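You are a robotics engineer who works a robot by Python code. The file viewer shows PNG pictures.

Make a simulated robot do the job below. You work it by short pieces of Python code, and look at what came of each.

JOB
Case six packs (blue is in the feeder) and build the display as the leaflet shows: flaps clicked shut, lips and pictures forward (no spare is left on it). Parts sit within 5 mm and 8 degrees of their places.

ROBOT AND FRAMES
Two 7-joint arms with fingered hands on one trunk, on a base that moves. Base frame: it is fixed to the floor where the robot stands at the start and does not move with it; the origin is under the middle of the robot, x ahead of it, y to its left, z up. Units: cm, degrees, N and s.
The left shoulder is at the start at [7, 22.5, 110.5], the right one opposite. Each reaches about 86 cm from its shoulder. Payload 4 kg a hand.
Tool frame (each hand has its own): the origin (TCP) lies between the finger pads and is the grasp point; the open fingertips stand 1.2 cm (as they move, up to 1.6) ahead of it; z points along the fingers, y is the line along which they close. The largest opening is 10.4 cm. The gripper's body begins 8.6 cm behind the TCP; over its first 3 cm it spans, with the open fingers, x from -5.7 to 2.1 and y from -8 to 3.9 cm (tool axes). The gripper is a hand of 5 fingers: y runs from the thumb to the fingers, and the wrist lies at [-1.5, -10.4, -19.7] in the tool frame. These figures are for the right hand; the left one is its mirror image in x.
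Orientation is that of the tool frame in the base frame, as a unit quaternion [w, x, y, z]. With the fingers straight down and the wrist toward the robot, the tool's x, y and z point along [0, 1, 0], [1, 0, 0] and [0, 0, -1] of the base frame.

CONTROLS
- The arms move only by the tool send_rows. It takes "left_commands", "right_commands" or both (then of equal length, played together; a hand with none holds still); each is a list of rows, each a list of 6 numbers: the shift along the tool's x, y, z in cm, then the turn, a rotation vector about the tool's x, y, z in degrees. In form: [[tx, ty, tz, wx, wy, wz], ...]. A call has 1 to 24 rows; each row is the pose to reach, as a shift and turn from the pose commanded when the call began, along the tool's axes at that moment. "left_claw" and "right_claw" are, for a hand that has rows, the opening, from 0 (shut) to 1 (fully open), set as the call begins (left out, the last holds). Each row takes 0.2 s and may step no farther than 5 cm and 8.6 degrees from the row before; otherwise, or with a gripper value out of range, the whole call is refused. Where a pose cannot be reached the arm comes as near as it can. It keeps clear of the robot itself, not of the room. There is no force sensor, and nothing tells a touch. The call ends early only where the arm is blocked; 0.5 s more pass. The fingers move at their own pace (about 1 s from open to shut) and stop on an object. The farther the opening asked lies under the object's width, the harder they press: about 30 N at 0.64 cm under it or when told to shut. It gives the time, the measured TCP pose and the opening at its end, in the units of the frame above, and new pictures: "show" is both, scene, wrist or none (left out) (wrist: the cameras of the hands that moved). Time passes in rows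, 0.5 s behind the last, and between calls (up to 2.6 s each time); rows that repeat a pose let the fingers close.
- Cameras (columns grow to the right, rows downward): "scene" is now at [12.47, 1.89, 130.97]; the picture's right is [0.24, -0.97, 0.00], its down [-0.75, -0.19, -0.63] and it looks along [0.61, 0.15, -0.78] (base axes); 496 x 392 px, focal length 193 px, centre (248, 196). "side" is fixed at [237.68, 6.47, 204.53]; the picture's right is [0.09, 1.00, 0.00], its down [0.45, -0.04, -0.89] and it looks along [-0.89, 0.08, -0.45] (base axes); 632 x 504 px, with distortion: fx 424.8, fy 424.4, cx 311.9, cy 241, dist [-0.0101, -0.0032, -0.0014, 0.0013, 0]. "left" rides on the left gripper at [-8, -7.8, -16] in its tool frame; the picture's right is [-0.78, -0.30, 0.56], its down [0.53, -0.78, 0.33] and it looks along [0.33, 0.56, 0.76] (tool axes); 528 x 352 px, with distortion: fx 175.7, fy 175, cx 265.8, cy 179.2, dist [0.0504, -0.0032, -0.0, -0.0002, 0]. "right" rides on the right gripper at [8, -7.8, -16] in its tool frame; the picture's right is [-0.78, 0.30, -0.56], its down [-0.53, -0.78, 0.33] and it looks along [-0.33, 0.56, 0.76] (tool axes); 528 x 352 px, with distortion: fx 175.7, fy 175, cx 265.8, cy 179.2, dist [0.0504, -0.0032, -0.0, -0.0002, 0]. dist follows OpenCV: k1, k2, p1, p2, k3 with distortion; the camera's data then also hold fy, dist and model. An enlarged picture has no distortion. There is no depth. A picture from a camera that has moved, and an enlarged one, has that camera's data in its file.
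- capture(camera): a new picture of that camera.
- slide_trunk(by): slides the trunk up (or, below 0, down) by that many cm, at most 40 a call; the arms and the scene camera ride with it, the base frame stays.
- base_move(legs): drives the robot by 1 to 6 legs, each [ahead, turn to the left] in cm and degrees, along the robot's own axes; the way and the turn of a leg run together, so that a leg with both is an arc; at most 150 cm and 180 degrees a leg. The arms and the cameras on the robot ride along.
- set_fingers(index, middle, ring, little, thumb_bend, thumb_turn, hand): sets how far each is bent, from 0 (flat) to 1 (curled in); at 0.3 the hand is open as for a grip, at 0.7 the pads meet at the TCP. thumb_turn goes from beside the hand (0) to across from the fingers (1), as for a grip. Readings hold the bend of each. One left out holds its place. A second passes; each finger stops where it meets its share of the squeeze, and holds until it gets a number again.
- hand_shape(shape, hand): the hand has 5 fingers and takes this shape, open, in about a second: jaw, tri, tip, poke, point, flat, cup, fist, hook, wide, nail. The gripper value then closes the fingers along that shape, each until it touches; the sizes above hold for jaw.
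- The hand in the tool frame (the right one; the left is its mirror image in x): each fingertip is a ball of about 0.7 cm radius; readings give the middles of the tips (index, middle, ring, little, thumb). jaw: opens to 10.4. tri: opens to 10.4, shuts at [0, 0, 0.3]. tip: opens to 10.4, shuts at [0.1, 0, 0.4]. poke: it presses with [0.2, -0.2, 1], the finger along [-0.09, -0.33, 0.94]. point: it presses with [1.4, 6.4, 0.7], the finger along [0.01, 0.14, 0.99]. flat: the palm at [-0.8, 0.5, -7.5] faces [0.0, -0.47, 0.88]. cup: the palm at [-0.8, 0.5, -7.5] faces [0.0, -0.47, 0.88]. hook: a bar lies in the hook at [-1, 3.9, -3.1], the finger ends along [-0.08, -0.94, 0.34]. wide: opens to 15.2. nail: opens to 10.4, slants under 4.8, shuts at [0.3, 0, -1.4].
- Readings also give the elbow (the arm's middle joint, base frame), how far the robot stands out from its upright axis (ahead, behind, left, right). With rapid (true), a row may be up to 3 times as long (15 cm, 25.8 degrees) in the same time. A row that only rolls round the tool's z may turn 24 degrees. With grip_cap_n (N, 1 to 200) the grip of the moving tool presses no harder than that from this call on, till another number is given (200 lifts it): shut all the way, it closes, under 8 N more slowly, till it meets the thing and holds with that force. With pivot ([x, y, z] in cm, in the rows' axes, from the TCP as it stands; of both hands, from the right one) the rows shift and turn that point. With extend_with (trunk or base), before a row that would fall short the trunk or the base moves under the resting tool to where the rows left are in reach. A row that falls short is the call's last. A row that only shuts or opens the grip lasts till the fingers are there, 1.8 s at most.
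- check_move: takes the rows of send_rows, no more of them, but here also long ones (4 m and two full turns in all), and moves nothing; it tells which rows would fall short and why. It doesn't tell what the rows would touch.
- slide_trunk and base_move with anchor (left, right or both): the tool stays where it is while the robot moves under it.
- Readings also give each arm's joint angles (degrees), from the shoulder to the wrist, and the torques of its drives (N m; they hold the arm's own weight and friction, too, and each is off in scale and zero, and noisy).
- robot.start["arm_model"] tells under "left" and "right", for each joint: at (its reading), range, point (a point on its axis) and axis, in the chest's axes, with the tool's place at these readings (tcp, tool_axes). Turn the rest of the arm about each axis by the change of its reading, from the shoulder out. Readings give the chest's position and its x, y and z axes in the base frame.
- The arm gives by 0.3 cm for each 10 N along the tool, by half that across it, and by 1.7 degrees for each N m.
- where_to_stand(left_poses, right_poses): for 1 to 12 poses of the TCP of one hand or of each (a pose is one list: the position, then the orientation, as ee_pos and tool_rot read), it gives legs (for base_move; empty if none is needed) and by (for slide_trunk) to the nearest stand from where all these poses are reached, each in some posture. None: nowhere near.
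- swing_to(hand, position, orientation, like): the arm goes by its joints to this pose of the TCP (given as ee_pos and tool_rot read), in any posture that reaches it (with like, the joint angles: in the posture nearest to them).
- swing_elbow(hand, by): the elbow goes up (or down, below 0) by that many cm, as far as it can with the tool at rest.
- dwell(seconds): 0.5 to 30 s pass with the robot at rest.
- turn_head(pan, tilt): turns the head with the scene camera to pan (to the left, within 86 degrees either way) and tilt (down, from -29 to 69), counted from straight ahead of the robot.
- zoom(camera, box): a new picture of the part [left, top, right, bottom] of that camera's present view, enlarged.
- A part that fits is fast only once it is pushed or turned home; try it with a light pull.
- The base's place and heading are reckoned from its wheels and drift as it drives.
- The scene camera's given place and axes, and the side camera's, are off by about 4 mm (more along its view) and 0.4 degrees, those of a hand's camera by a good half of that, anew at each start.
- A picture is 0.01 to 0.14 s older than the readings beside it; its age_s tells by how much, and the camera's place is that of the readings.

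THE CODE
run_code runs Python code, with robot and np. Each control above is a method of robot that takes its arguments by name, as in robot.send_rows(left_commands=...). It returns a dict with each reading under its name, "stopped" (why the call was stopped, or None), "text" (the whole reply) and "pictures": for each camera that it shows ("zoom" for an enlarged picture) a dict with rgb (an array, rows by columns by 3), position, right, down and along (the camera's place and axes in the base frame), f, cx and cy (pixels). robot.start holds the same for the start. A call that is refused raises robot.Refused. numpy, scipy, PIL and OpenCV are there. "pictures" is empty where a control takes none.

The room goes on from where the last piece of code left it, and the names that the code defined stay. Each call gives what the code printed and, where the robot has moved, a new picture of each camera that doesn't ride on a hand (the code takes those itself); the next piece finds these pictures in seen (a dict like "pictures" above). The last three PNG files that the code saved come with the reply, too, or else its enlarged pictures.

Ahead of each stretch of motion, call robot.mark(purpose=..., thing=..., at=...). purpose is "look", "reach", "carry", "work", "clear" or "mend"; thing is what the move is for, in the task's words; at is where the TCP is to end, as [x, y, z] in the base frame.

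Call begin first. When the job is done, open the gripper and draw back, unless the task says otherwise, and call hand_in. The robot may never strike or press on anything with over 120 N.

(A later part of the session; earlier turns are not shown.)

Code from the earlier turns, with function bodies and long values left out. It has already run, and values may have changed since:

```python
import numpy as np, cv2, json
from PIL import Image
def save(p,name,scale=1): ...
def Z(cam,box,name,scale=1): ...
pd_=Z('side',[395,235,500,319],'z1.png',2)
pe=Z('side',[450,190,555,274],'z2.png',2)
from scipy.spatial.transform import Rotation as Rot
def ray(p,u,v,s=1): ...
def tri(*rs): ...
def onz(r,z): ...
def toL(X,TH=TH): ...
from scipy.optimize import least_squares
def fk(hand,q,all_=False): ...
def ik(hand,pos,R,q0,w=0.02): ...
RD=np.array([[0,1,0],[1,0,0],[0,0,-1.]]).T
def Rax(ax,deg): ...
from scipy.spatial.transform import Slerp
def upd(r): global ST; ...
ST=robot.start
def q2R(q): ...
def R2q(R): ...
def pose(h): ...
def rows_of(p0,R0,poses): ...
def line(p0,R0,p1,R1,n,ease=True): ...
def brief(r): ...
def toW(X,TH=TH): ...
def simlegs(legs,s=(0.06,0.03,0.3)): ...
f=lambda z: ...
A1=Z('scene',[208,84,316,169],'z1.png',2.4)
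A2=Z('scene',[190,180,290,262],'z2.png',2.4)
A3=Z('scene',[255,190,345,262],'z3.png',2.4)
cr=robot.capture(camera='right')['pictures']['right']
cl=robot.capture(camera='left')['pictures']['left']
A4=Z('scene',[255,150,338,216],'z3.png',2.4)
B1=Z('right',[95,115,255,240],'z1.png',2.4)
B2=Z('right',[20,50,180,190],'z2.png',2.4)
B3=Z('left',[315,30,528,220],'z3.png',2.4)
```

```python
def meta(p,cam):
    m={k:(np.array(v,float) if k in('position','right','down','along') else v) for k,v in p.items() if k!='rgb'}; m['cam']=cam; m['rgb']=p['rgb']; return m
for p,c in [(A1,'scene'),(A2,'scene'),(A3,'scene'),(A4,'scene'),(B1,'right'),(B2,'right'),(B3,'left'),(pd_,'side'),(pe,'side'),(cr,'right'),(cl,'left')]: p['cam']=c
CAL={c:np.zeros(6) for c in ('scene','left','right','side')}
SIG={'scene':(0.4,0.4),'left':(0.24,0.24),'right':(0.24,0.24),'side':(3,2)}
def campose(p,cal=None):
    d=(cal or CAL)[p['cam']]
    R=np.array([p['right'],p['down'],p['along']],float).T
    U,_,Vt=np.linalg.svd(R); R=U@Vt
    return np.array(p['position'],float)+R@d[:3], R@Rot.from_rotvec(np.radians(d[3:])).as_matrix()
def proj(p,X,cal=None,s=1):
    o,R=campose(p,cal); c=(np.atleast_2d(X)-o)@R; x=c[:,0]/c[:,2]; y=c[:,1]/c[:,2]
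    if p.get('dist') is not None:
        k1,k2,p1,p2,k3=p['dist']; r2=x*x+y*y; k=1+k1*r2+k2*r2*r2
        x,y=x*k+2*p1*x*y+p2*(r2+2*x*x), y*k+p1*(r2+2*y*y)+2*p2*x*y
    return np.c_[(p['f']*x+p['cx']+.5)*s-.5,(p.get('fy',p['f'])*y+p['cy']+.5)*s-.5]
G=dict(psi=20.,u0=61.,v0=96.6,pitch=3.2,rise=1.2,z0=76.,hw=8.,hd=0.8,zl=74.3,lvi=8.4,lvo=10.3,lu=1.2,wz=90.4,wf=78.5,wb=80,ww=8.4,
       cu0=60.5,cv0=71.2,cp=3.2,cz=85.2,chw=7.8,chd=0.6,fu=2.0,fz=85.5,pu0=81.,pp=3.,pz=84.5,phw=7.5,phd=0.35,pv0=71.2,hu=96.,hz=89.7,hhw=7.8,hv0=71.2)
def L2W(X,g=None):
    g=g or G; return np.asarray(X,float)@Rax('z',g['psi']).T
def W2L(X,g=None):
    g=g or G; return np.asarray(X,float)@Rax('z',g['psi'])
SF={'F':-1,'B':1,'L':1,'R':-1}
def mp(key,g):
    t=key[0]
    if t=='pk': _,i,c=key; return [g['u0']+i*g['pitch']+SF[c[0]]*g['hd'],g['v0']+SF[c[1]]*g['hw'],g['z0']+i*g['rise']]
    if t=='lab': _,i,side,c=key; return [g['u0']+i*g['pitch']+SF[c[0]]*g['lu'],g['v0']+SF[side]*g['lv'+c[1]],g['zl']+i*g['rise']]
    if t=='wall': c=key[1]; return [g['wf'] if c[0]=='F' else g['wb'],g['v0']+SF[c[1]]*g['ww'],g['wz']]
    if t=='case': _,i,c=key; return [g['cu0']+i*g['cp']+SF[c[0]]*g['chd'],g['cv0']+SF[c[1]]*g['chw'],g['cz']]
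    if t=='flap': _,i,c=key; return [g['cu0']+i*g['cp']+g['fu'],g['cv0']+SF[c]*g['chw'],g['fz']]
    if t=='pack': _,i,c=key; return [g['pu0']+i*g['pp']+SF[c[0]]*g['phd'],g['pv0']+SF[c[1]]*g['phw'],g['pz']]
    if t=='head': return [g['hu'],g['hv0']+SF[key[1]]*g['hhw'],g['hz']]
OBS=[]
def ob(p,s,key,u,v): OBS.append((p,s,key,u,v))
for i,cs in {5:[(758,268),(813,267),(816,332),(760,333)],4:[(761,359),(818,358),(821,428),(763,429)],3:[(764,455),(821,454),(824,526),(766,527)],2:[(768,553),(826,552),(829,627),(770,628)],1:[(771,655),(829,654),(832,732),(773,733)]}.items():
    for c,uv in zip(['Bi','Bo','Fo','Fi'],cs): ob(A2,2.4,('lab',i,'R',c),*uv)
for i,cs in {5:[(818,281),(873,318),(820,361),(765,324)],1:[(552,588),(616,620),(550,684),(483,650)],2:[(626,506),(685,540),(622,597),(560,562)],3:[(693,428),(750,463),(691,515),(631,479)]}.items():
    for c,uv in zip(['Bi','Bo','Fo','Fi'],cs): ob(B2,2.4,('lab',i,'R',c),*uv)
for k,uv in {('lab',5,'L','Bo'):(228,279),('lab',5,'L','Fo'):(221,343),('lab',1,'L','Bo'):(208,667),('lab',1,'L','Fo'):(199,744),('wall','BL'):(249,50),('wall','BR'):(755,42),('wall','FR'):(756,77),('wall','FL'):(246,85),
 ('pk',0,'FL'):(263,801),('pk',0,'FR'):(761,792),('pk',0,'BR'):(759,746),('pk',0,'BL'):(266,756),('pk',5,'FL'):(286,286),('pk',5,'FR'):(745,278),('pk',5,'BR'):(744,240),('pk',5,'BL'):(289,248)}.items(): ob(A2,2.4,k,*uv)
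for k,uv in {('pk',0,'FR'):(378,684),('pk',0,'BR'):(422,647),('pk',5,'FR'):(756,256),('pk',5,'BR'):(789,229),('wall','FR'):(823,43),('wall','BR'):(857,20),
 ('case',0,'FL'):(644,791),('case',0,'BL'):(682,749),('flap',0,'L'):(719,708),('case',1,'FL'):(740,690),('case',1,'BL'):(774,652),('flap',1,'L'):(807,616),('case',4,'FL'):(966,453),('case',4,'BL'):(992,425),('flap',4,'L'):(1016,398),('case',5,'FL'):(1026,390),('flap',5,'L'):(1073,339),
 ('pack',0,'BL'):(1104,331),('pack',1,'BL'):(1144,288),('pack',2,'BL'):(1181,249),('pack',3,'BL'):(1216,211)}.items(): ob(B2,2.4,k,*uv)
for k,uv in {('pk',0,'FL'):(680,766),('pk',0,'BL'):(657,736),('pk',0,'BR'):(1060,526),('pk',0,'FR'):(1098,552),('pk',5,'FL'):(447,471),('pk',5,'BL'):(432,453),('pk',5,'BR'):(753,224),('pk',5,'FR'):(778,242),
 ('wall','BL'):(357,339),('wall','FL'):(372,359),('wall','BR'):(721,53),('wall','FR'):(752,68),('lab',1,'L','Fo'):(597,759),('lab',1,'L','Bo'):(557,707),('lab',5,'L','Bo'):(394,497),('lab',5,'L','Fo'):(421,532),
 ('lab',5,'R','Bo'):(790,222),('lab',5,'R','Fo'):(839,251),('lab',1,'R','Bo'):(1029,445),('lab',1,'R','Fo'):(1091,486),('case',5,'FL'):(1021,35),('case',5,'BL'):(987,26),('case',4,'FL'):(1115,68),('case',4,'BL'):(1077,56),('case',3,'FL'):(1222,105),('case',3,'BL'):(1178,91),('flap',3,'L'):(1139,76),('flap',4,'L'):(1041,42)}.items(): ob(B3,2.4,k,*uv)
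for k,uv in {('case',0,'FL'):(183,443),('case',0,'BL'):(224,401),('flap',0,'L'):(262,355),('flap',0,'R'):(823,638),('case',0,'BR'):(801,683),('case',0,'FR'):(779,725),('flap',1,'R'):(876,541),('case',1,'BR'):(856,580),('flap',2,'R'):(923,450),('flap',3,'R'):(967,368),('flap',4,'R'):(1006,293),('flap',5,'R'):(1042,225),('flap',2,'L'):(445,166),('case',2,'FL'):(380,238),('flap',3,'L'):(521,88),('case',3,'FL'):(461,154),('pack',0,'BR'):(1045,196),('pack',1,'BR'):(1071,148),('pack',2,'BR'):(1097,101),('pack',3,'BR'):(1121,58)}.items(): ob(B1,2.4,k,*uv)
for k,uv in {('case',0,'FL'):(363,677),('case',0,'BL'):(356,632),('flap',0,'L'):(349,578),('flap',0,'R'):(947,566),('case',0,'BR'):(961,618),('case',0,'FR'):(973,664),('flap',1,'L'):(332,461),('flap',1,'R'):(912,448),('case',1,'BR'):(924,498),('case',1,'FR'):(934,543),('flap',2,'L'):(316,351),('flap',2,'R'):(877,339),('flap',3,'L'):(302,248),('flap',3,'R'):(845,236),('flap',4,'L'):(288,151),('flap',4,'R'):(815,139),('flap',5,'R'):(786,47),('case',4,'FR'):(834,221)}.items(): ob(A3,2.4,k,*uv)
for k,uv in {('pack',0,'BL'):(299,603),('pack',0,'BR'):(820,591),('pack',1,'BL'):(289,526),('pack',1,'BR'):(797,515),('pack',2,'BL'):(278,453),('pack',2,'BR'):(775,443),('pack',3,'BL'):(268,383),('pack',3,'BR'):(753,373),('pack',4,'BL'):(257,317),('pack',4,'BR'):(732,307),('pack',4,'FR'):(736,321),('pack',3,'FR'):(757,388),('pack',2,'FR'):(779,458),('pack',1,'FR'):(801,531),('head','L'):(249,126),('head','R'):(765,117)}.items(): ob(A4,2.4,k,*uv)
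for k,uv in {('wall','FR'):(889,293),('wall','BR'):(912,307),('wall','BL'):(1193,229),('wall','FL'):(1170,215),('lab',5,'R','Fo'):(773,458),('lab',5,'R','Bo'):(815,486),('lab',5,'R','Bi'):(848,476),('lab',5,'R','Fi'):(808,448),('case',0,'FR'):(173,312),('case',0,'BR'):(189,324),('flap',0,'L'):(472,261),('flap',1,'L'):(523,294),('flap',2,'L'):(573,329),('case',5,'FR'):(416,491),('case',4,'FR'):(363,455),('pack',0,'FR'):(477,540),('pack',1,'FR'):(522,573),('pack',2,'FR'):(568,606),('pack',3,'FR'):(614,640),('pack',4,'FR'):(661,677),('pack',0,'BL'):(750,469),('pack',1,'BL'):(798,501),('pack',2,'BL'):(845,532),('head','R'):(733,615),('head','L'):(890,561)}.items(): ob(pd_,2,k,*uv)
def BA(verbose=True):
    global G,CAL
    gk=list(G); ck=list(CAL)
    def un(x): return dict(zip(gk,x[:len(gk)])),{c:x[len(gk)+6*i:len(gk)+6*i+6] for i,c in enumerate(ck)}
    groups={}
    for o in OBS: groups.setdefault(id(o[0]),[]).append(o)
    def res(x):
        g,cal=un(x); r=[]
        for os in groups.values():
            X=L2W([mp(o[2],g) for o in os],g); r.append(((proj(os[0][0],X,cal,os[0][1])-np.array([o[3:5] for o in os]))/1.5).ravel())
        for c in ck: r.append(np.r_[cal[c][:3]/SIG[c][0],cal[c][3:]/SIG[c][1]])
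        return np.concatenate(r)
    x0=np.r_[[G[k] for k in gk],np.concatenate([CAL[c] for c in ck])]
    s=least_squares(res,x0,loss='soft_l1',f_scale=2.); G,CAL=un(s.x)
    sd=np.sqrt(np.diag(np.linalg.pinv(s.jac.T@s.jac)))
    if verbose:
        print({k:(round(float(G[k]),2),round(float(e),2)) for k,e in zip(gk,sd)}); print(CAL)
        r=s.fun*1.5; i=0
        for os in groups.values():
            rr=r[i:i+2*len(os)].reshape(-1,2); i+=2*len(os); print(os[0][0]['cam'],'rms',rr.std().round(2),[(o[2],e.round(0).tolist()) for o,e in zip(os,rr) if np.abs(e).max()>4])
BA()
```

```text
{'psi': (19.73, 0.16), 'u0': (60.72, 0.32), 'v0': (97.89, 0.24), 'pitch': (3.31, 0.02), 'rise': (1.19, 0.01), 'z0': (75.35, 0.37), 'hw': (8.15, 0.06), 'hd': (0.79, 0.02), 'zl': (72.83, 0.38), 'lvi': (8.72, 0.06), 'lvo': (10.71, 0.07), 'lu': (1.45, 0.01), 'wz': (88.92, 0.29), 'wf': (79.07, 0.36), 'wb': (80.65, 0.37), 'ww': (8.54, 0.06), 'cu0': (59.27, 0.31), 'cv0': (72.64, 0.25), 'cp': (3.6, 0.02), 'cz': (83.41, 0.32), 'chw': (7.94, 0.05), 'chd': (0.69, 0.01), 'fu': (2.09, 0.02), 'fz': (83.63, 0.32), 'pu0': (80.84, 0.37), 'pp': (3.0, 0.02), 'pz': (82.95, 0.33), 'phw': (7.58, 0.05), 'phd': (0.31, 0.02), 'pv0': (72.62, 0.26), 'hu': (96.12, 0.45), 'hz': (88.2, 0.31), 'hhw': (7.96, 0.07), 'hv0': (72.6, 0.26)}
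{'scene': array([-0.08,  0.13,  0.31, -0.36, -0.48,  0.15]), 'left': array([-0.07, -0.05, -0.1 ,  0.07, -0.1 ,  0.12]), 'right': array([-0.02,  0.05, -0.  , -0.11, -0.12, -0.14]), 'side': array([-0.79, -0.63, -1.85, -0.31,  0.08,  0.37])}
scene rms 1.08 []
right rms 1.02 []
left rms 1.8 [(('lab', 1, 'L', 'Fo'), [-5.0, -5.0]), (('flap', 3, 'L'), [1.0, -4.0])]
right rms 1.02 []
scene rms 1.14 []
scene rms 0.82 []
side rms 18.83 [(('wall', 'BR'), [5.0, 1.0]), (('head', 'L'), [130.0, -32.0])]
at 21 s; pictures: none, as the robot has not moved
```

```python
OBS[:]=[o for o in OBS if not(o[0] is pd_ and o[2]==('head','L'))]
BA(False)
def cray(p,u,v,s=1):
    o,R=campose(p); u=(u+0.5)/s-0.5; v=(v+0.5)/s-0.5
    if p.get('dist') is not None:
        K=np.array([[p['f'],0,p['cx']],[0,p.get('fy',p['f']),p['cy']],[0,0,1]])
        x,y=cv2.undistortPoints(np.array([[[u,v]]],float),K,np.array(p['dist'],float))[0,0]
    else: x=(u-p['cx'])/p['f']; y=(v-p['cy'])/p['f']
    d=R@np.array([x,y,1.]); return W2L(o),W2L(d/np.linalg.norm(d))
def onp(r,ax,val):
    o,d=r; return o+d*(val-o[ax])/d[ax]
print({k:round(float(v),2) for k,v in G.items()})
print('lip R',tri(cray(pd_,228,303,2),cray(A3,921,548,2.4)))
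print('lip L',tri(cray(pd_,457,247,2),cray(A3,399,558,2.4)))
print('case bottom',onp(cray(B1,252,530,2.4),0,G['cu0']+G['chd']))
print('rack FL top',tri(cray(B1,165,558,2.4),cray(A3,306,855,2.4)),'FR top',tri(cray(B1,713,793,2.4),cray(A3,906,843,2.4),cray(pd_,129,458,2)))
print('plate FR',tri(cray(A3,963,890,2.4),cray(pd_,80,521,2),cray(B1,748,841,2.4)))
print('slot',[onp(cray(A2,*uv,2.4),2,G['wz']) for uv in [(259,64),(744,55),(744,66),(258,74)]])
print('slot depth',onp(cray(A2,756,120,2.4),0,G['wf']))
print('pocket0 back floor',onp(cray(A2,740,782,2.4),0,G['u0']+G['hd']))
D1=Z('left',[470,125,528,175],'z1.png',2)
D2=Z('scene',[205,225,288,262],'z2.png',2.4)
b=W2L(ST['chest position']); print(b)
def ikL(h,P,R,q0=None):
    hd=ST['robot x, y, heading'][2]; Rb=Rax('z',hd); c=np.array(ST['chest position'])
    q,e,mg=ik(h,Rb.T@(L2W(P)-c),Rb.T@Rax('z',G['psi'])@R,np.array(ST[h+'_joint angles']) if q0 is None else q0)
    el=W2L(Rb@fk(h,q,True)[2][3]+c); return q.round(0),round(e,2),round(mg),el.round(0)
for a in (20,35):
    R=Rax('x',90-a)@RD
    for P in [(59.3,62,81.3),(59.3,66,92),(77.3,66,81.3),(77.3,91,98),(77.3,91,88),(60.7,91,82),(60.7,91,90)]: print(a,P,*ikL('right',P,R))
```

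```text
{'psi': 19.74, 'u0': 60.74, 'v0': 97.87, 'pitch': 3.31, 'rise': 1.19, 'z0': 75.34, 'hw': 8.15, 'hd': 0.79, 'zl': 72.81, 'lvi': 8.73, 'lvo': 10.71, 'lu': 1.45, 'wz': 88.9, 'wf': 79.1, 'wb': 80.68, 'ww': 8.54, 'cu0': 59.28, 'cv0': 72.62, 'cp': 3.6, 'cz': 83.4, 'chw': 7.94, 'chd': 0.69, 'fu': 2.09, 'fz': 83.62, 'pu0': 80.86, 'pp': 3.0, 'pz': 82.94, 'phw': 7.58, 'phd': 0.32, 'pv0': 72.59, 'hu': 96.1, 'hz': 88.27, 'hhw': 8.02, 'hv0': 72.63}
lip R (array([61.2 , 65.82, 84.94]), [0.0, 0.0])
lip L (array([61.33, 79.41, 84.75]), [0.0, 0.0])
case bottom [59.97 80.66 71.22]
rack FL top (array([57.54, 81.18, 74.67]), [0.02, 0.02]) FR top (array([57.58, 64.09, 74.69]), [0.18, 0.13, 0.14])
plate FR (array([57.27, 61.66, 71.61]), [0.02, 0.06, 0.04])
slot [array([ 80.08, 106.07,  88.9 ]), array([80.07, 89.74, 88.9 ]), array([79.57, 89.75, 88.9 ]), array([ 79.63, 106.05,  88.9 ])]
slot depth [79.1  89.33 86.67]
pocket0 back floor [61.53 90.33 72.56]
[ 16.36  92.3  123.16]
20 (59.3, 62, 81.3) [ 27.  67. -77.  78.  18.  44. 112.] 0.0 60 [ 29.  40. 110.]
20 (59.3, 66, 92) [ 34.  80. -77. 103.  19.  30. 116.] 0.0 41 [ 27.  37. 117.]
20 (77.3, 66, 81.3) [ 50.  40. -88.  40.  10.  51. 130.] 0.0 38 [ 43.  50. 106.]
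20 (77.3, 91, 98) [ 36.  28. -44.  89.  75. -29.  46.] 0.0 51 [ 41.  55. 100.]
20 (77.3, 91, 88) [ 58.  32. -93.  75.  45.  11.  98.] 0.0 54 [ 47.  53. 108.]
20 (60.7, 91, 82) [ 18.  39. -63.  98.  53.   1.  59.] 0.0 46 [31. 50. 98.]
20 (60.7, 91, 90) [  9.  38. -44. 112.  50. -17.  60.] 0.0 32 [28. 50. 97.]
35 (59.3, 62, 81.3) [ 32.  73. -80.  91.  13.  26. 109.] 0.0 53 [ 28.  38. 114.]
35 (59.3, 66, 92) [ 51.  84. -90. 112.   1.  14. 128.] 0.0 32 [ 26.  37. 120.]
35 (77.3, 66, 81.3) [ 59.  47. -98.  57.   6.  32. 129.] 0.0 43 [ 42.  46. 110.]
35 (77.3, 91, 98) [ 44.  30. -51.  94.  56. -39.  62.] 0.0 50 [ 44.  54. 103.]
35 (77.3, 91, 88) [ 38.  27. -54.  82.  61. -27.  49.] 0.0 50 [ 42.  56. 100.]
35 (60.7, 91, 82) [  8.  33. -45. 106.  33. -25.  62.] 0.0 38 [28. 53. 95.]
35 (60.7, 91, 90) [ 10.  34. -41. 119.  32. -38.  68.] 0.0 25 [29. 52. 96.]
at 21 s; pictures: z1.png, z2.png
```

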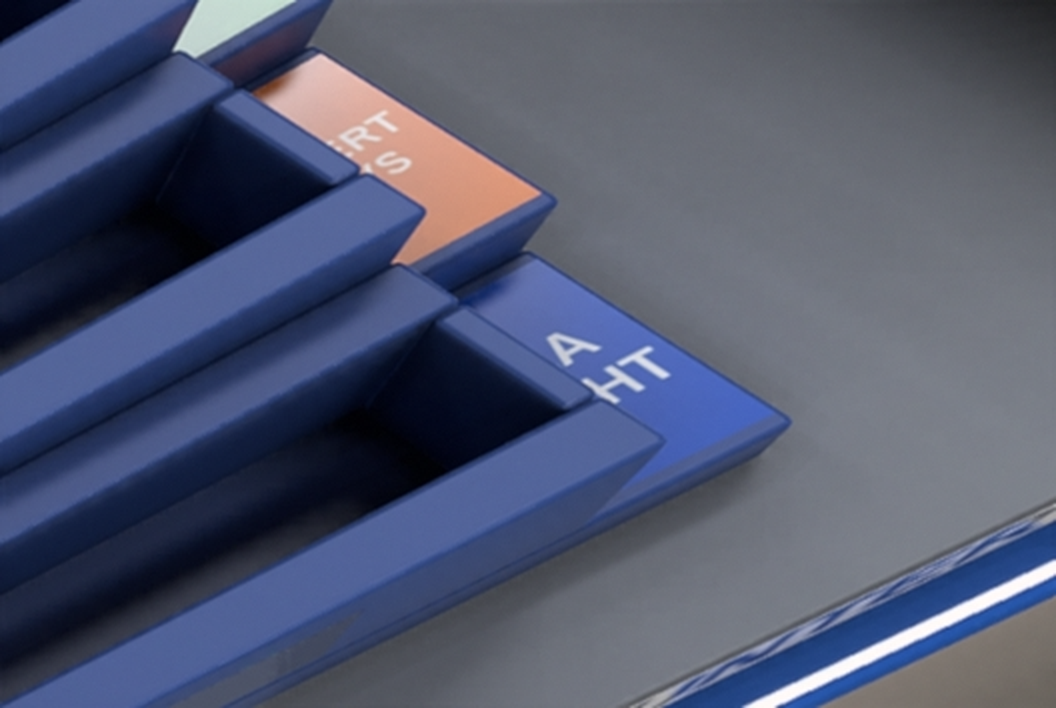

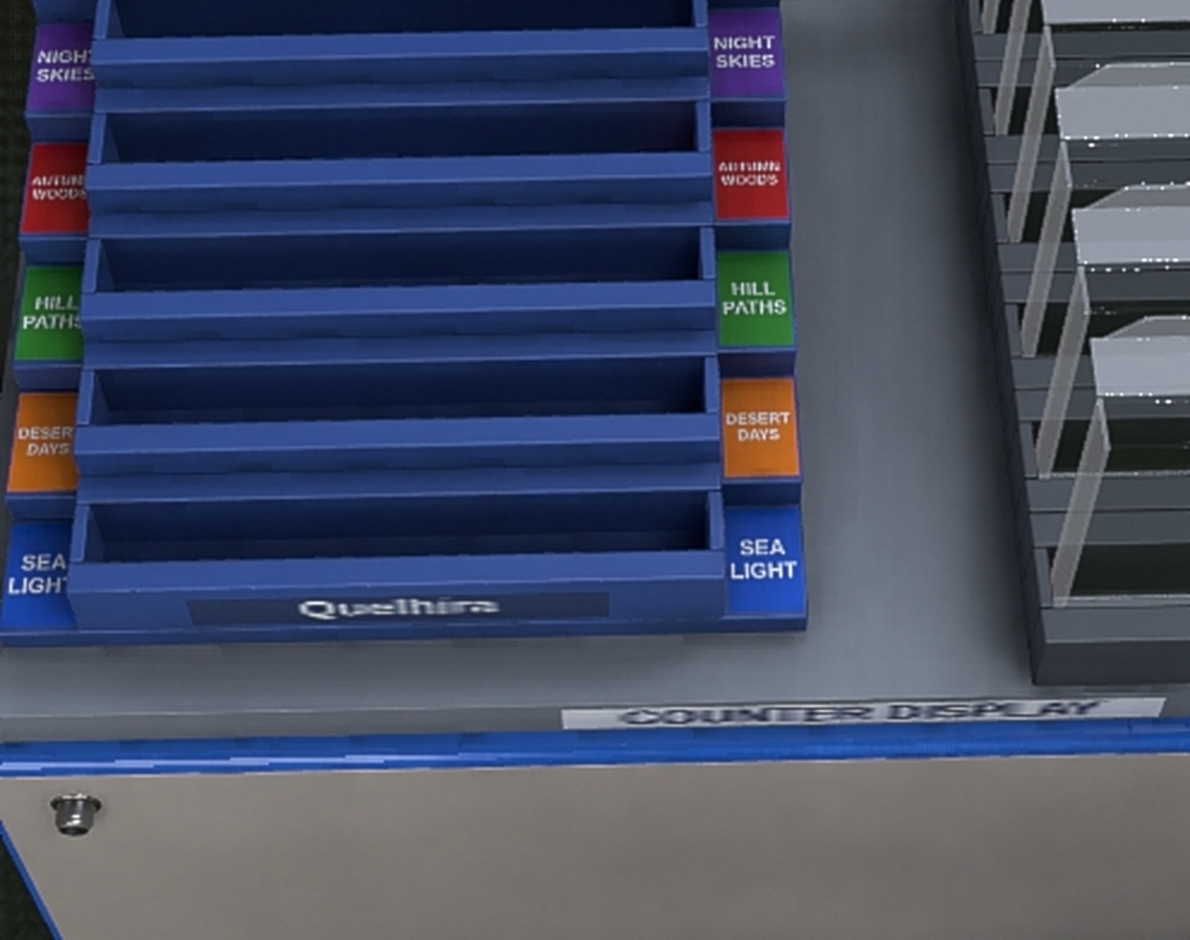

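```python
def RW(RL): return Rax('z',G['psi'])@RL
def poseL(h):
    p,R=pose(h); return W2L(p),Rax('z',-G['psi'])@R
def plan(p0,R0,wps,acc=1.6,wmax=7.8):
    # wps: (P,R,speed cm/row,blend radius) in the local frame -> list of poses, one per row
    P=[np.array(p0,float)]+[np.array(w[0],float) for w in wps]; Rs=[R0]+[w[1] for w in wps]
    V=[w[2] for w in wps]; Bl=[w[3] if len(w)>3 else 0 for w in wps]
    n=len(wps); Ls=[max(np.linalg.norm(P[i+1]-P[i]),np.degrees(Rot.from_matrix(Rs[i].T@Rs[i+1]).magnitude())*0.35,1e-3) for i in range(n)]
    S=np.r_[0,np.cumsum(Ls)]; ss=np.linspace(0,S[-1],600)
    pos=np.array([np.interp(ss,S,[p[k] for p in P]) for k in range(3)]).T
    for i in range(1,n):
        b=min(Bl[i-1],Ls[i-1]*0.95 if i==1 else Ls[i-1]/2,Ls[i]*0.95 if i==n-1 else Ls[i]/2)
        if b>0:
            a=P[i]+(P[i-1]-P[i])*b/Ls[i-1]; c=P[i]+(P[i+1]-P[i])*b/Ls[i]; m=np.abs(ss-S[i])<b; t=((ss[m]-S[i]+b)/(2*b))[:,None]
            pos[m]=(1-t)**2*a+2*t*(1-t)*P[i]+t*t*c
    sl=Slerp(S,Rot.from_matrix(Rs)); seg=np.clip(np.searchsorted(S,ss,side='right')-1,0,n-1)
    ang=[np.degrees(Rot.from_matrix(Rs[i].T@Rs[i+1]).magnitude())/Ls[i] for i in range(n)]
    v=np.array([min(V[i],wmax/max(ang[i],1e-6),4.7) for i in seg]); ds=ss[1]-ss[0]
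    v[0]=min(v[0],0.6); v[-1]=min(v[-1],0.35)
    for i in range(1,len(v)): v[i]=min(v[i],np.sqrt(v[i-1]**2+2*acc*ds))
    for i in range(len(v)-2,-1,-1): v[i]=min(v[i],np.sqrt(v[i+1]**2+2*acc*ds))
    T=np.r_[0,np.cumsum(ds/(0.5*(v[1:]+v[:-1])))]; N=max(1,int(np.ceil(T[-1]-1e-6)))
    sk=np.interp(np.arange(1,N+1)*T[-1]/N,T,ss)
    return [(np.array([np.interp(s,ss,pos[:,k]) for k in range(3)]),sl(min(s,S[-1])).as_matrix()) for s in sk]
CMD={}
def go(h,wps,claw=None,cap=None,check=False,fromcmd=False,hold=0,quiet=False):
    p0,R0=CMD[h] if fromcmd else poseL(h)
    ps=plan(p0,R0,wps) if wps else [(p0,R0)]
    ps=ps+[ps[-1]]*hold
    if check:
        k=max(1,int(np.ceil(len(ps)/23))); sub=ps[k-1::k]+[ps[-1]]
        t=robot.check_move(**{h+'_commands':rows_of(p0,R0,sub)})['text']; print(len(ps),'rows;',t.split('\n')[0]); return
    while ps:
        ch,ps=ps[:24],ps[24:]
        kw={h+'_commands':rows_of(p0,R0,ch)}
        if claw is not None: kw[h+'_claw']=float(claw); claw=None
        if cap is not None: kw['grip_cap_n']=cap; cap=None
        r=upd(robot.send_rows(**kw)); p0,R0=ch[-1]; CMD[h]=(p0,R0)
        if r['stopped']: print('STOPPED',r['stopped']); break
    if not quiet: rep(h)
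    return r
def rep(h):
    p,R=poseL(h); e=''
    if h in CMD: e=f"err {p-CMD[h][0]} rot {np.degrees(Rot.from_matrix(R@CMD[h][1].T).as_rotvec())}"
    print(f"t={ST['time']} {h} at {p} {e} gap {ST[h+'_finger_gap']} q {ST[h+'_joint angles']} chest z {ST['chest position'][2]}")
def tips(h):
    p,R=poseL(h); return np.array(ST[h+'_fingertips'])@R.T+p
def mark(purpose,thing,P): robot.mark(purpose=purpose,thing=thing,at=[round(float(x),1) for x in L2W(P)])
def view(cam,P,half,name=None,scale=2.4):
    # enlarged picture centred on local point P, half = half width in cm
    f=robot.capture(camera=cam)['pictures'][cam]; f['cam']=cam
    c=proj(f,L2W(P))[0]; o,R=campose(f); d=((L2W(P)-o)@R)[2]; H,Wd=f['rgb'].shape[:2]
    w=max(half*f['f']/d,Wd/12); hh=w*H/Wd
    c[0]=np.clip(c[0],w,Wd-w); c[1]=np.clip(c[1],hh,H-hh)
    p=robot.zoom(camera=cam,box=[int(round(x)) for x in (c[0]-w,c[1]-hh,c[0]+w,c[1]+hh)])['pictures']['zoom']; p['cam']=cam
    p['tcp']={h:poseL(h) for h in('left','right')}
    if name: save(p,name,scale)
    return p
print(poseL('right'))
RS=Rax('x',70)@RD
pre=np.array([59.3,60.3,83.2])
go('right',[(pre,RS,3.5)],check=True)
mark('reach','first case',pre)
upd(robot.hand_shape(shape='tri',hand='right'))
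go('right',[(pre,RS,3.5)],claw=2.3/10.4)
print(ST['right_fingertips'],ST['right_bend']); print(tips('right'))
E1=view('scene',pre+[0,-1,0],12,'z1.png'); E2=view('right',pre+[0,1,0],8,'z2.png'); E3=view('side',pre+[0,-1,0],12,'z3.png',2)
```

```text
(array([ 57.55,  62.47, 103.95]), array([[ 0.02,  1.  ,  0.  ],
       [ 1.  , -0.02,  0.  ],
       [ 0.  ,  0.  , -1.  ]]))
11 rows; every row is in reach
t=26.0 right at [59.37 60.15 83.2 ] err [ 0.07 -0.15  0.  ] rot [ 0.22 -0.22 -0.19] gap 2.19 q [-8.7, 35.5, 9.2, 79.1, 115.6, -64.4, -18.6] chest z 123.17
[[0.84, 1.83, 0.4], [-0.88, 1.92, 0.41], [-2.5, -0.65, -5.5], [-3.67, -0.83, -6.21], [-0.05, -1.93, 0.34]] [0.61, 0.61, 0.95, 0.96, 0.62, 1.0]
[[61.2  60.81 83.86]
 [61.29 60.23 82.24]
 [58.7  54.13 82.71]
 [58.52 53.07 81.85]
 [57.44 60.46 83.03]]
at 26 s; pictures: scene, side, z1.png, z2.png, z3.png
```

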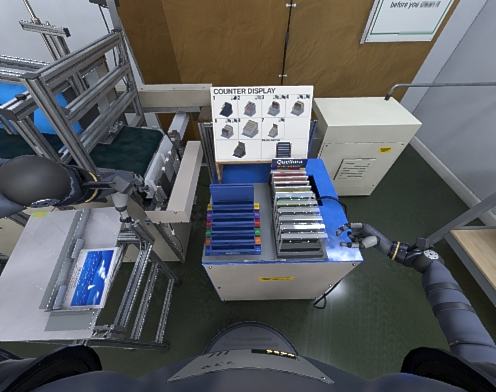

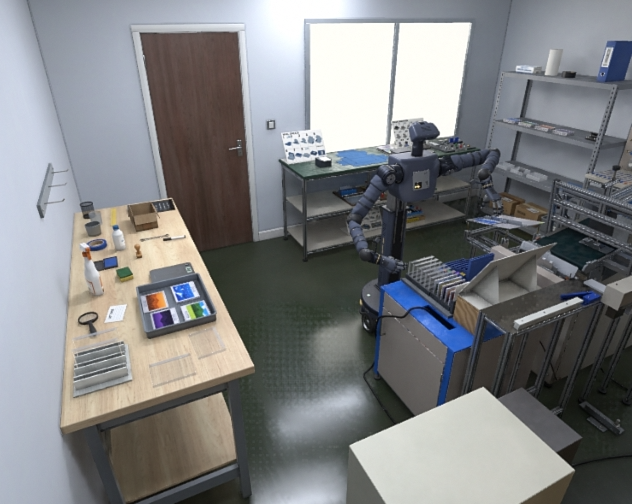

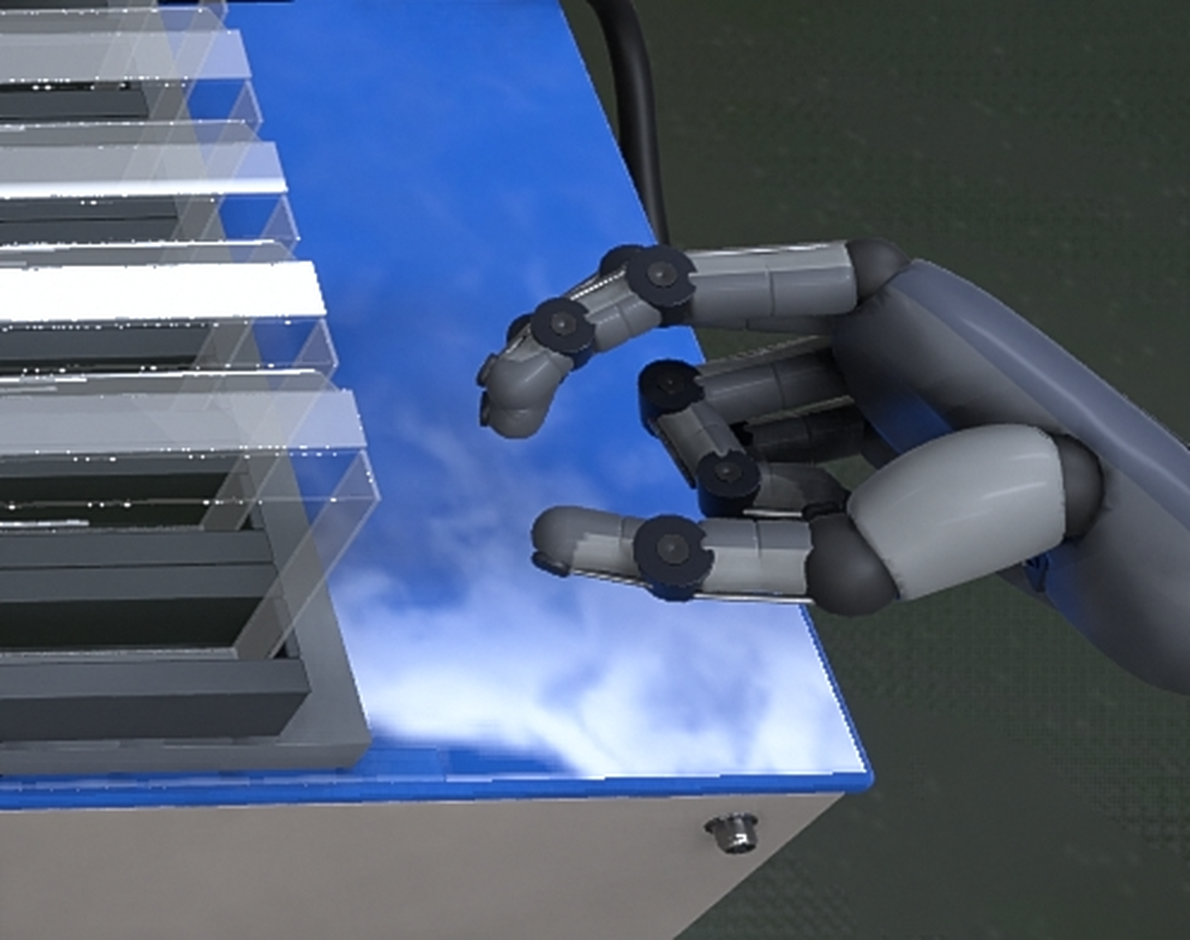

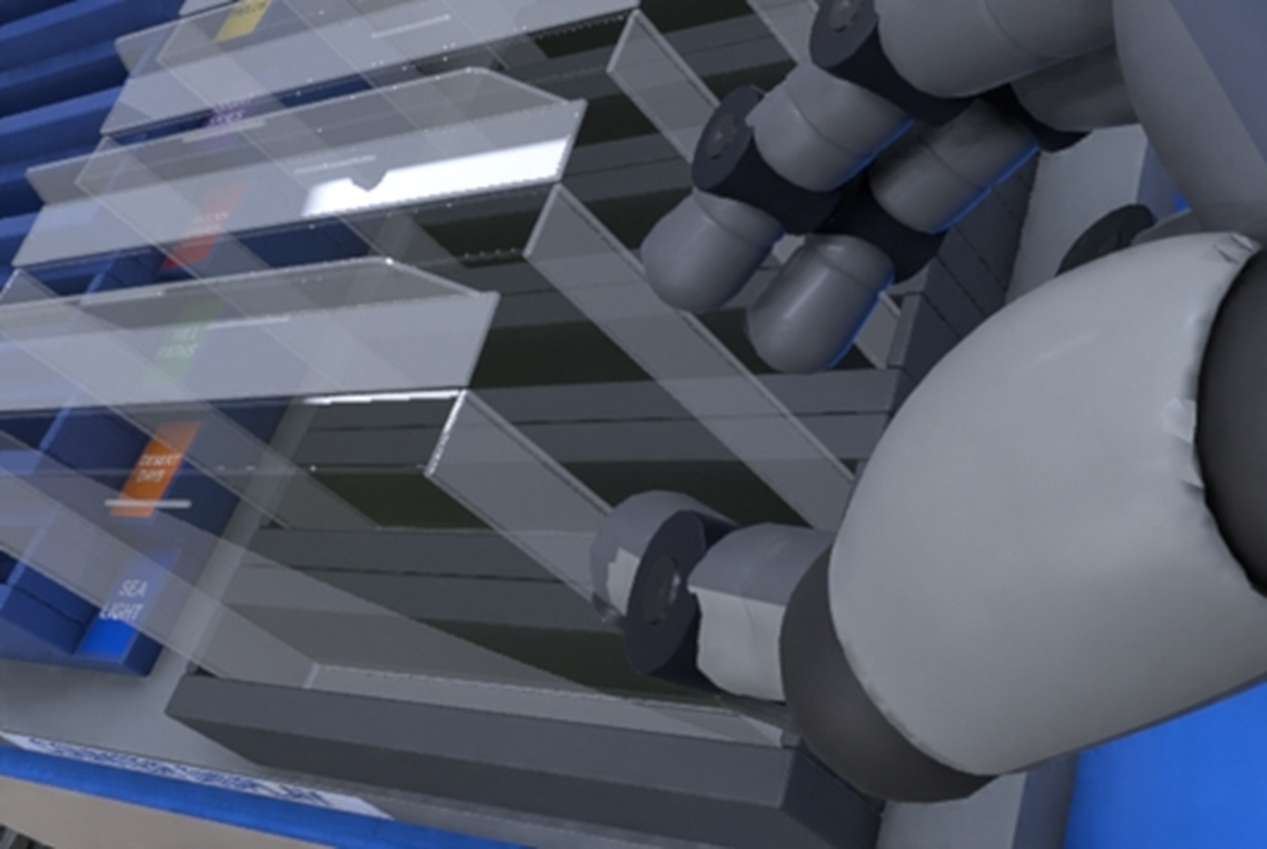

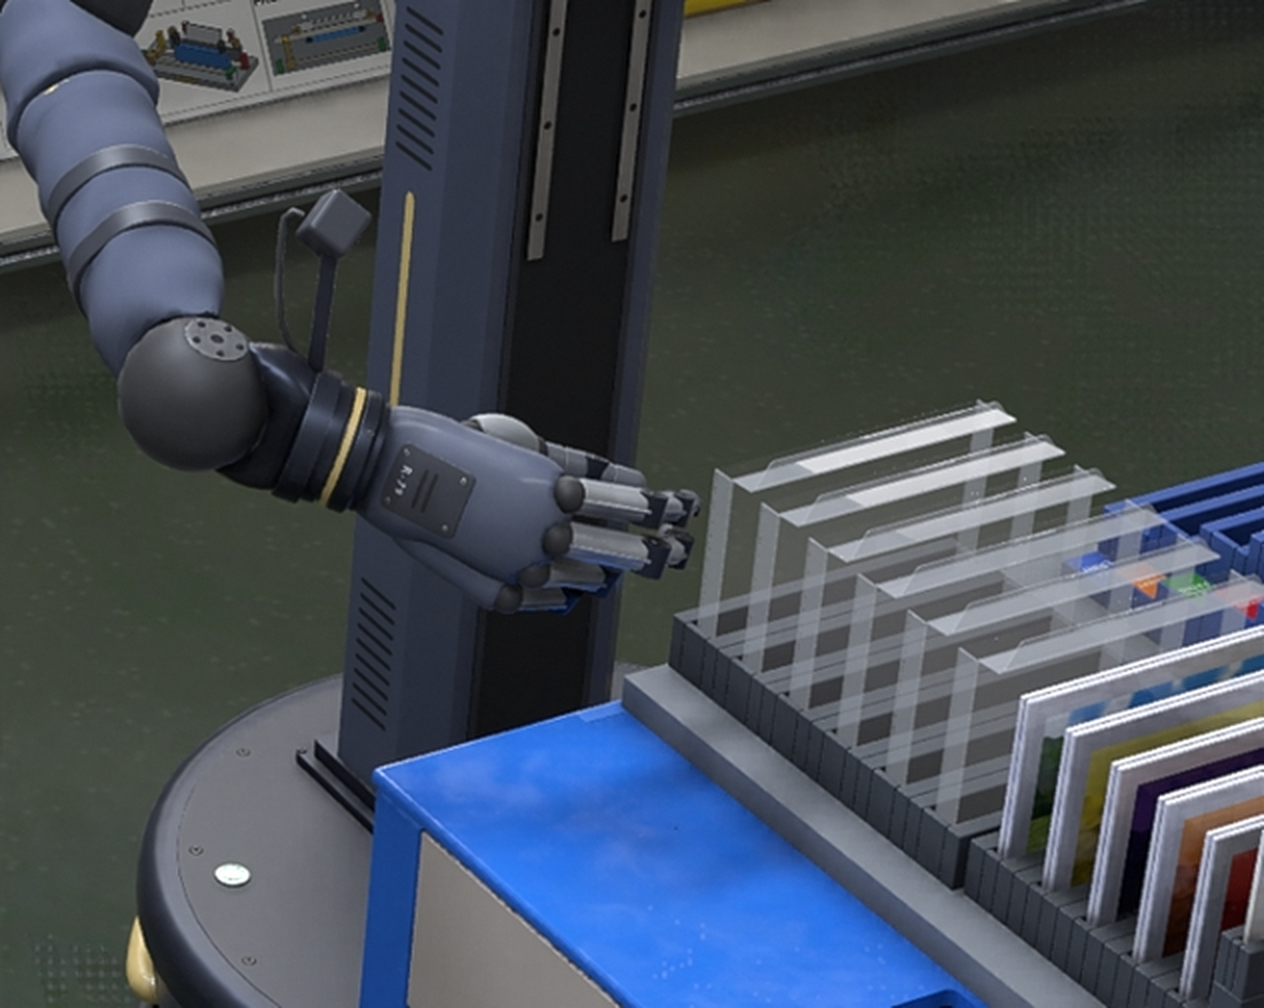

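```python
def toTool(X,p,h='right'):
    P,R=p['tcp'][h]; return (np.array(X)-P)@R
for nm,a,b in [('idx tip',(518,384),(700,255)),('mid tip',(514,407),(803,316)),('DIP cap',(562,323),(716,143)),('PIP cap',(660,273),(843,10)),('th tip',(562,537),(648,548)),('th IP cap',(673,548),(660,585))]:
    X,e=tri(cray(E1,*a,2.4),cray(E2,*b,2.4)); print(nm,toTool(X,E1),e)
def overlay(p,pts=(),segs=(),name='o.png',s=2.4,balls=()):
    im=np.array(Image.fromarray(p['rgb']).resize((int(p['rgb'].shape[1]*s),int(p['rgb'].shape[0]*s)),Image.LANCZOS))
    for X in pts:
        c=proj(p,L2W(X),s=s)[0]; cv2.circle(im,(int(c[0]*16),int(c[1]*16)),40,(255,0,0),-1,cv2.LINE_AA,4)
    for a,b in segs:
        c=proj(p,L2W([a,b]),s=s); cv2.line(im,tuple((c[0]*16).astype(int)),tuple((c[1]*16).astype(int)),(0,255,0),1,cv2.LINE_AA,4)
    for X,rad in balls:
        o,R=campose(p); d=W2L(o)-X; d/=np.linalg.norm(d); a=np.cross(d,[0.3,0.5,1]); a/=np.linalg.norm(a); b=np.cross(d,a); t=np.linspace(0,2*np.pi,40)
        c=proj(p,L2W(X+rad*(np.outer(np.cos(t),a)+np.outer(np.sin(t),b))),s=s); cv2.polylines(im,[(c*16).astype(np.int32)],True,(255,255,0),1,cv2.LINE_AA,4)
    Image.fromarray(im).save(name)
for k,uv in {('case',0,'FR'):(427,473),('case',0,'BR'):(465,390),('flap',0,'R'):(499,293),('case',1,'FR'):(525,254),('case',1,'BR'):(559,184),('flap',1,'R'):(586,100),('case',2,'FR'):(608,70),('case',2,'BR'):(638,9),('flap',1,'L'):(26,168),('flap',2,'L'):(115,39),('lab',1,'R','Bo'):(197,423),('lab',1,'R','Fo'):(152,516)}.items(): ob(E2,2.4,k,*uv)
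for k,uv in {('case',0,'FR'):(382,496),('case',0,'BR'):(368,446),('flap',0,'R'):(353,390),('case',1,'FR'):(339,364),('case',1,'BR'):(328,316),('flap',1,'R'):(314,261),('flap',2,'R'):(276,142),('flap',3,'R'):(240,30)}.items(): ob(E1,2.4,k,*uv)
BA()
pts=[mp(o[2],G) for o in OBS if o[0] is E2]
overlay(E2,pts,balls=[(t,0.7) for t in tips('right')[[0,1,4]]],name='z2.png'); overlay(E1,[mp(o[2],G) for o in OBS if o[0] is E1],balls=[(t,0.7) for t in tips('right')[[0,1,4]]],name='z1.png')
```

```text
idx tip [0.71 2.04 0.29] [0.07, 0.07]
mid tip [-1.01  2.22  0.34] [0.01, 0.01]
DIP cap [ 1.63  2.86 -0.94] [0.03, 0.03]
PIP cap [ 1.82  3.62 -3.39] [0.02, 0.02]
th tip [-0.04 -1.62  0.41] [0.05, 0.05]
th IP cap [ 0.75 -2.66 -1.67] [0.01, 0.01]
{'psi': (19.87, 0.09), 'u0': (60.87, 0.23), 'v0': (97.52, 0.15), 'pitch': (3.31, 0.01), 'rise': (1.21, 0.01), 'z0': (75.11, 0.08), 'hw': (8.17, 0.03), 'hd': (0.79, 0.01), 'zl': (72.55, 0.09), 'lvi': (8.75, 0.04), 'lvo': (10.74, 0.04), 'lu': (1.45, 0.01), 'wz': (88.73, 0.05), 'wf': (79.25, 0.25), 'wb': (80.83, 0.26), 'ww': (8.55, 0.04), 'cu0': (59.4, 0.22), 'cv0': (72.24, 0.14), 'cp': (3.6, 0.01), 'cz': (83.3, 0.05), 'chw': (7.97, 0.03), 'chd': (0.67, 0.01), 'fu': (2.1, 0.02), 'fz': (83.53, 0.05), 'pu0': (81.01, 0.26), 'pp': (3.0, 0.02), 'pz': (82.79, 0.07), 'phw': (7.59, 0.03), 'phd': (0.32, 0.02), 'pv0': (72.2, 0.14), 'hu': (96.24, 0.31), 'hz': (88.11, 0.09), 'hhw': (8.03, 0.05), 'hv0': (72.25, 0.14)}
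{'scene': array([-0.01,  0.05,  0.29, -0.53, -0.4 , -0.01]), 'left': array([ 0.11,  0.01, -0.09,  0.05, -0.01,  0.04]), 'right': array([ 0.05, -0.02,  0.01, -0.34,  0.04, -0.47]), 'side': array([-0.72, -0.12, -2.01, -0.21,  0.01,  0.44])}
scene rms 1.14 []
right rms 1.1 []
left rms 1.87 [(('lab', 1, 'L', 'Fo'), [-5.0, -4.0]), (('lab', 1, 'R', 'Bo'), [-5.0, -2.0]), (('flap', 3, 'L'), [1.0, -5.0])]
right rms 1.2 []
scene rms 1.07 []
scene rms 0.69 []
side rms 1.28 [(('wall', 'BR'), [5.0, 1.0])]
right rms 10.37 [(('flap', 1, 'L'), [12.0, 34.0]), (('flap', 2, 'L'), [8.0, 37.0]), (('lab', 1, 'R', 'Fo'), [-7.0, -1.0])]
scene rms 1.09 []
at 26 s; pictures: z2.png, z1.png
```

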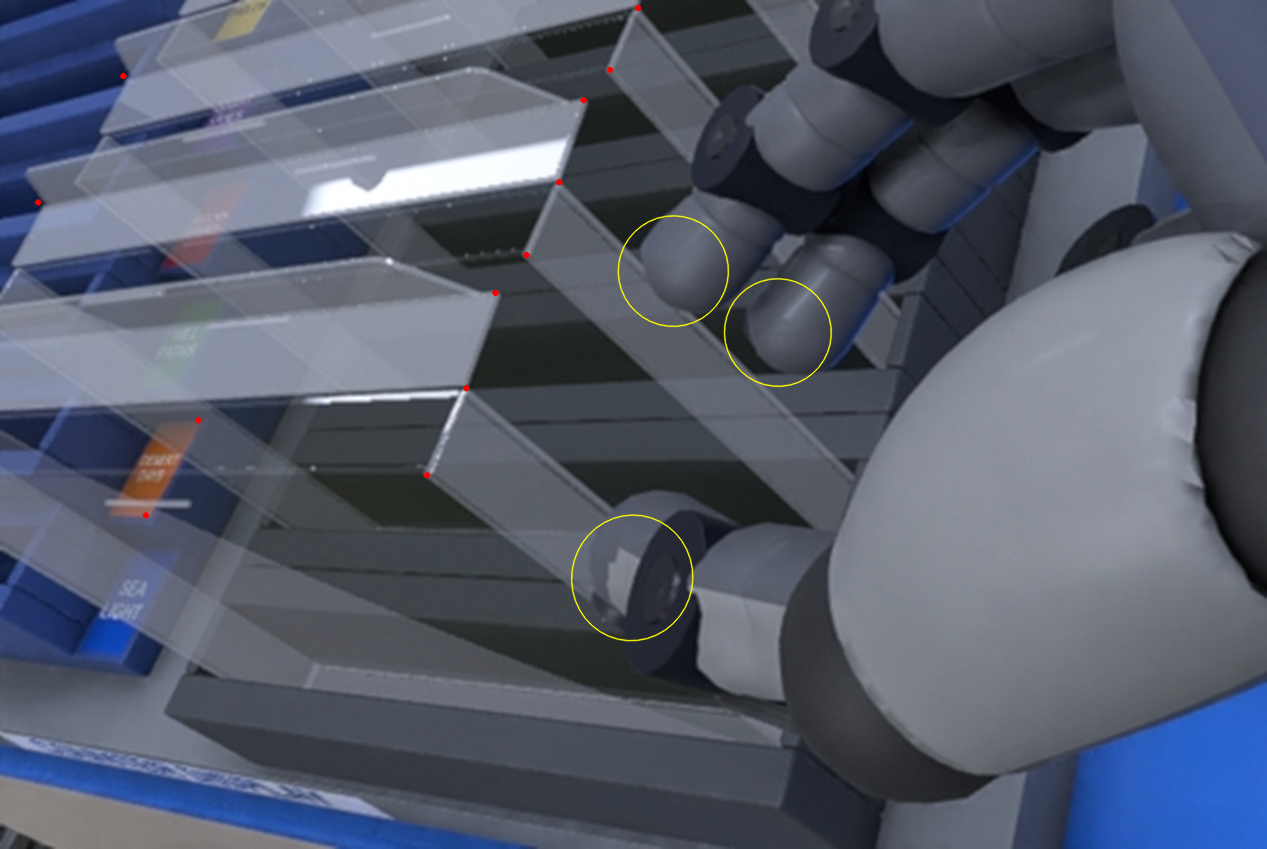

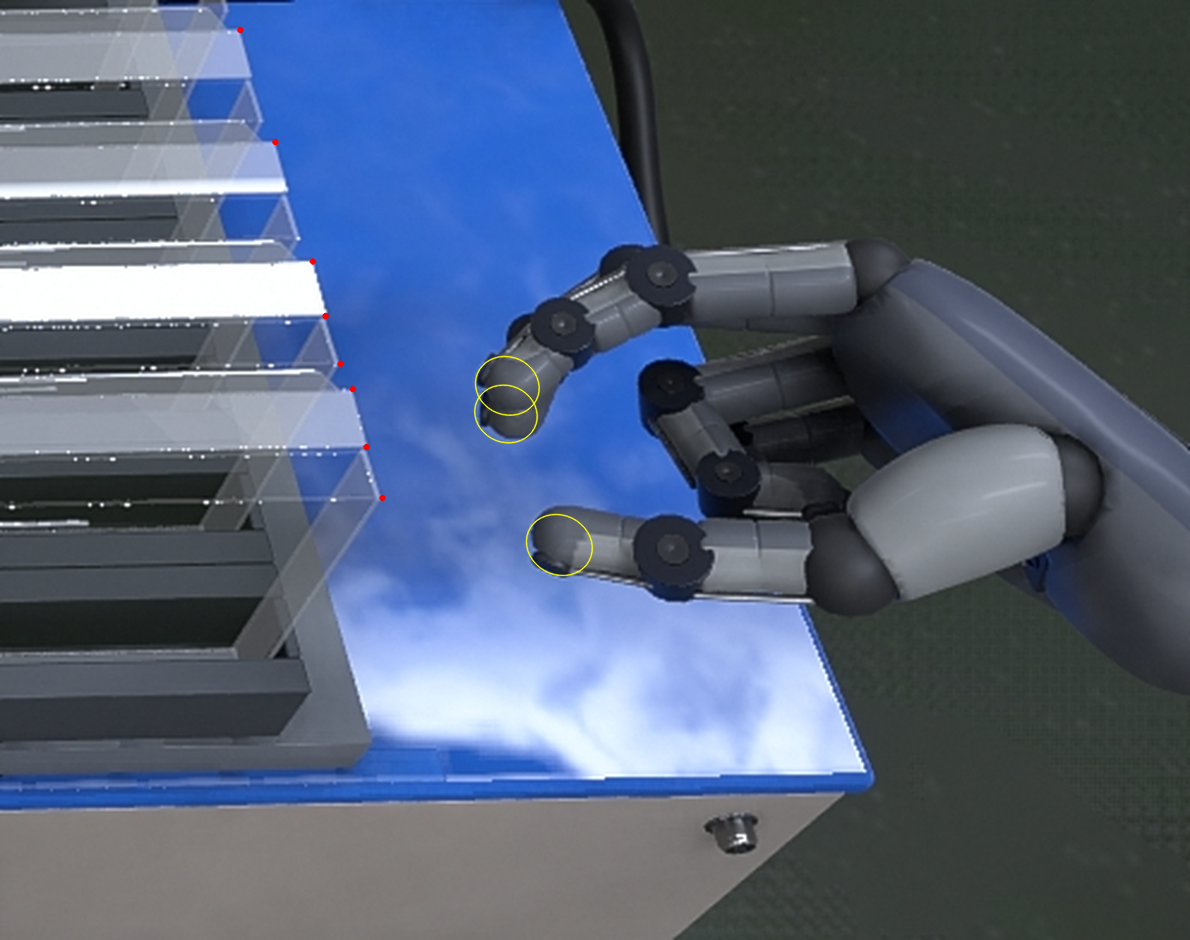

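```python
OBS[:]=[o for o in OBS if not(o[0] is E2 and o[2] in [('flap',1,'L'),('flap',2,'L'),('lab',1,'R','Fo')])]
_mp=mp
def mp(key,g):
    if key[0]=='w': return W2L(np.array(key[1]),g)
    return _mp(key,g)
def tipW(i,h='right'):
    p,R=pose(h); return ('w',tuple(p+R@np.array(ST[h+'_fingertips'][i])))
for i,a,b in [(0,(518,381),(696,258)),(1,(517,408),(802,319)),(4,(563,537),(652,553))]:
    ob(E1,2.4,tipW(i),*a); ob(E2,2.4,tipW(i),*b)
BA()
RS=Rax('x',68)@RD
pre=np.array([G['cu0'],G['cv0']-G['chw']-2.4,83.3])
upd(robot.hand_shape(shape='tip',hand='right'))
go('right',[(pre,RS,1.5)],claw=1.9/10.4,hold=2)
print(ST['right_fingertips'],ST['right_bend']); print(tips('right'))
E3=view('scene',pre+[0,0,0],10); E4=view('right',pre+[0,1,0],6)
for p,n in ((E3,'z1.png'),(E4,'z2.png')): overlay(p,[mp((a,i,c),G) for a,i,c in [('case',0,'FR'),('case',0,'BR'),('flap',0,'R'),('case',1,'FR')]],balls=[(t,0.7) for t in tips('right')[[0,4]]],name=n)
```

```text
{'psi': (19.91, 0.09), 'u0': (60.73, 0.11), 'v0': (97.68, 0.14), 'pitch': (3.31, 0.01), 'rise': (1.19, 0.01), 'z0': (75.27, 0.05), 'hw': (8.15, 0.02), 'hd': (0.79, 0.01), 'zl': (72.74, 0.05), 'lvi': (8.72, 0.03), 'lvo': (10.7, 0.03), 'lu': (1.45, 0.01), 'wz': (88.8, 0.04), 'wf': (79.07, 0.11), 'wb': (80.65, 0.11), 'ww': (8.53, 0.03), 'cu0': (59.26, 0.1), 'cv0': (72.45, 0.11), 'cp': (3.6, 0.01), 'cz': (83.33, 0.02), 'chw': (7.94, 0.02), 'chd': (0.67, 0.01), 'fu': (2.11, 0.01), 'fz': (83.51, 0.02), 'pu0': (80.83, 0.11), 'pp': (3.0, 0.01), 'pz': (82.86, 0.05), 'phw': (7.57, 0.02), 'phd': (0.32, 0.02), 'pv0': (72.43, 0.11), 'hu': (96.05, 0.15), 'hz': (88.18, 0.08), 'hhw': (8.01, 0.04), 'hv0': (72.47, 0.12)}
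{'scene': array([-0.02,  0.43,  0.27, -0.35, -0.56,  0.  ]), 'left': array([ 0.07,  0.13, -0.13, -0.08, -0.03,  0.05]), 'right': array([-0.17,  0.28, -0.03, -0.01, -0.11, -0.26]), 'side': array([-0.3 , -0.39, -1.28, -0.27, -0.03,  0.34])}
scene rms 1.08 []
right rms 1.08 []
left rms 1.77 [(('lab', 1, 'L', 'Fo'), [-5.0, -5.0]), (('lab', 1, 'R', 'Bo'), [-4.0, -2.0])]
right rms 1.1 []
scene rms 1.15 []
scene rms 0.59 []
side rms 1.32 [(('wall', 'BR'), [5.0, 0.0])]
right rms 2.22 [(('w', (np.float64(33.64048651739762), np.float64(76.30974970307483), np.float64(83.03062552236837))), [4.0, 7.0])]
scene rms 1.8 [(('w', (np.float64(33.64048651739762), np.float64(76.30974970307483), np.float64(83.03062552236837))), [6.0, 1.0])]
t=28.5 right at [59.23 62.25 83.33] err [-0.04  0.14  0.03] rot [0.3  0.02 0.08] gap 2.41 q [-10.9, 35.2, 8.1, 84.6, 112.6, -60.8, -16.1] chest z 123.16
[[0.09, 1.91, 0.35], [-0.92, -0.38, -4.71], [-2.5, -0.65, -5.5], [-3.67, -0.83, -6.21], [-0.04, -2.05, 0.33]] [0.6, 0.93, 0.95, 0.96, 0.61, 1.0]
[[61.14 62.61 83.28]
 [58.85 57.54 84.22]
 [58.59 56.22 83.04]
 [58.41 55.12 82.22]
 [57.18 62.54 83.17]]
at 28 s; pictures: scene, side, z1.png, z2.png
```

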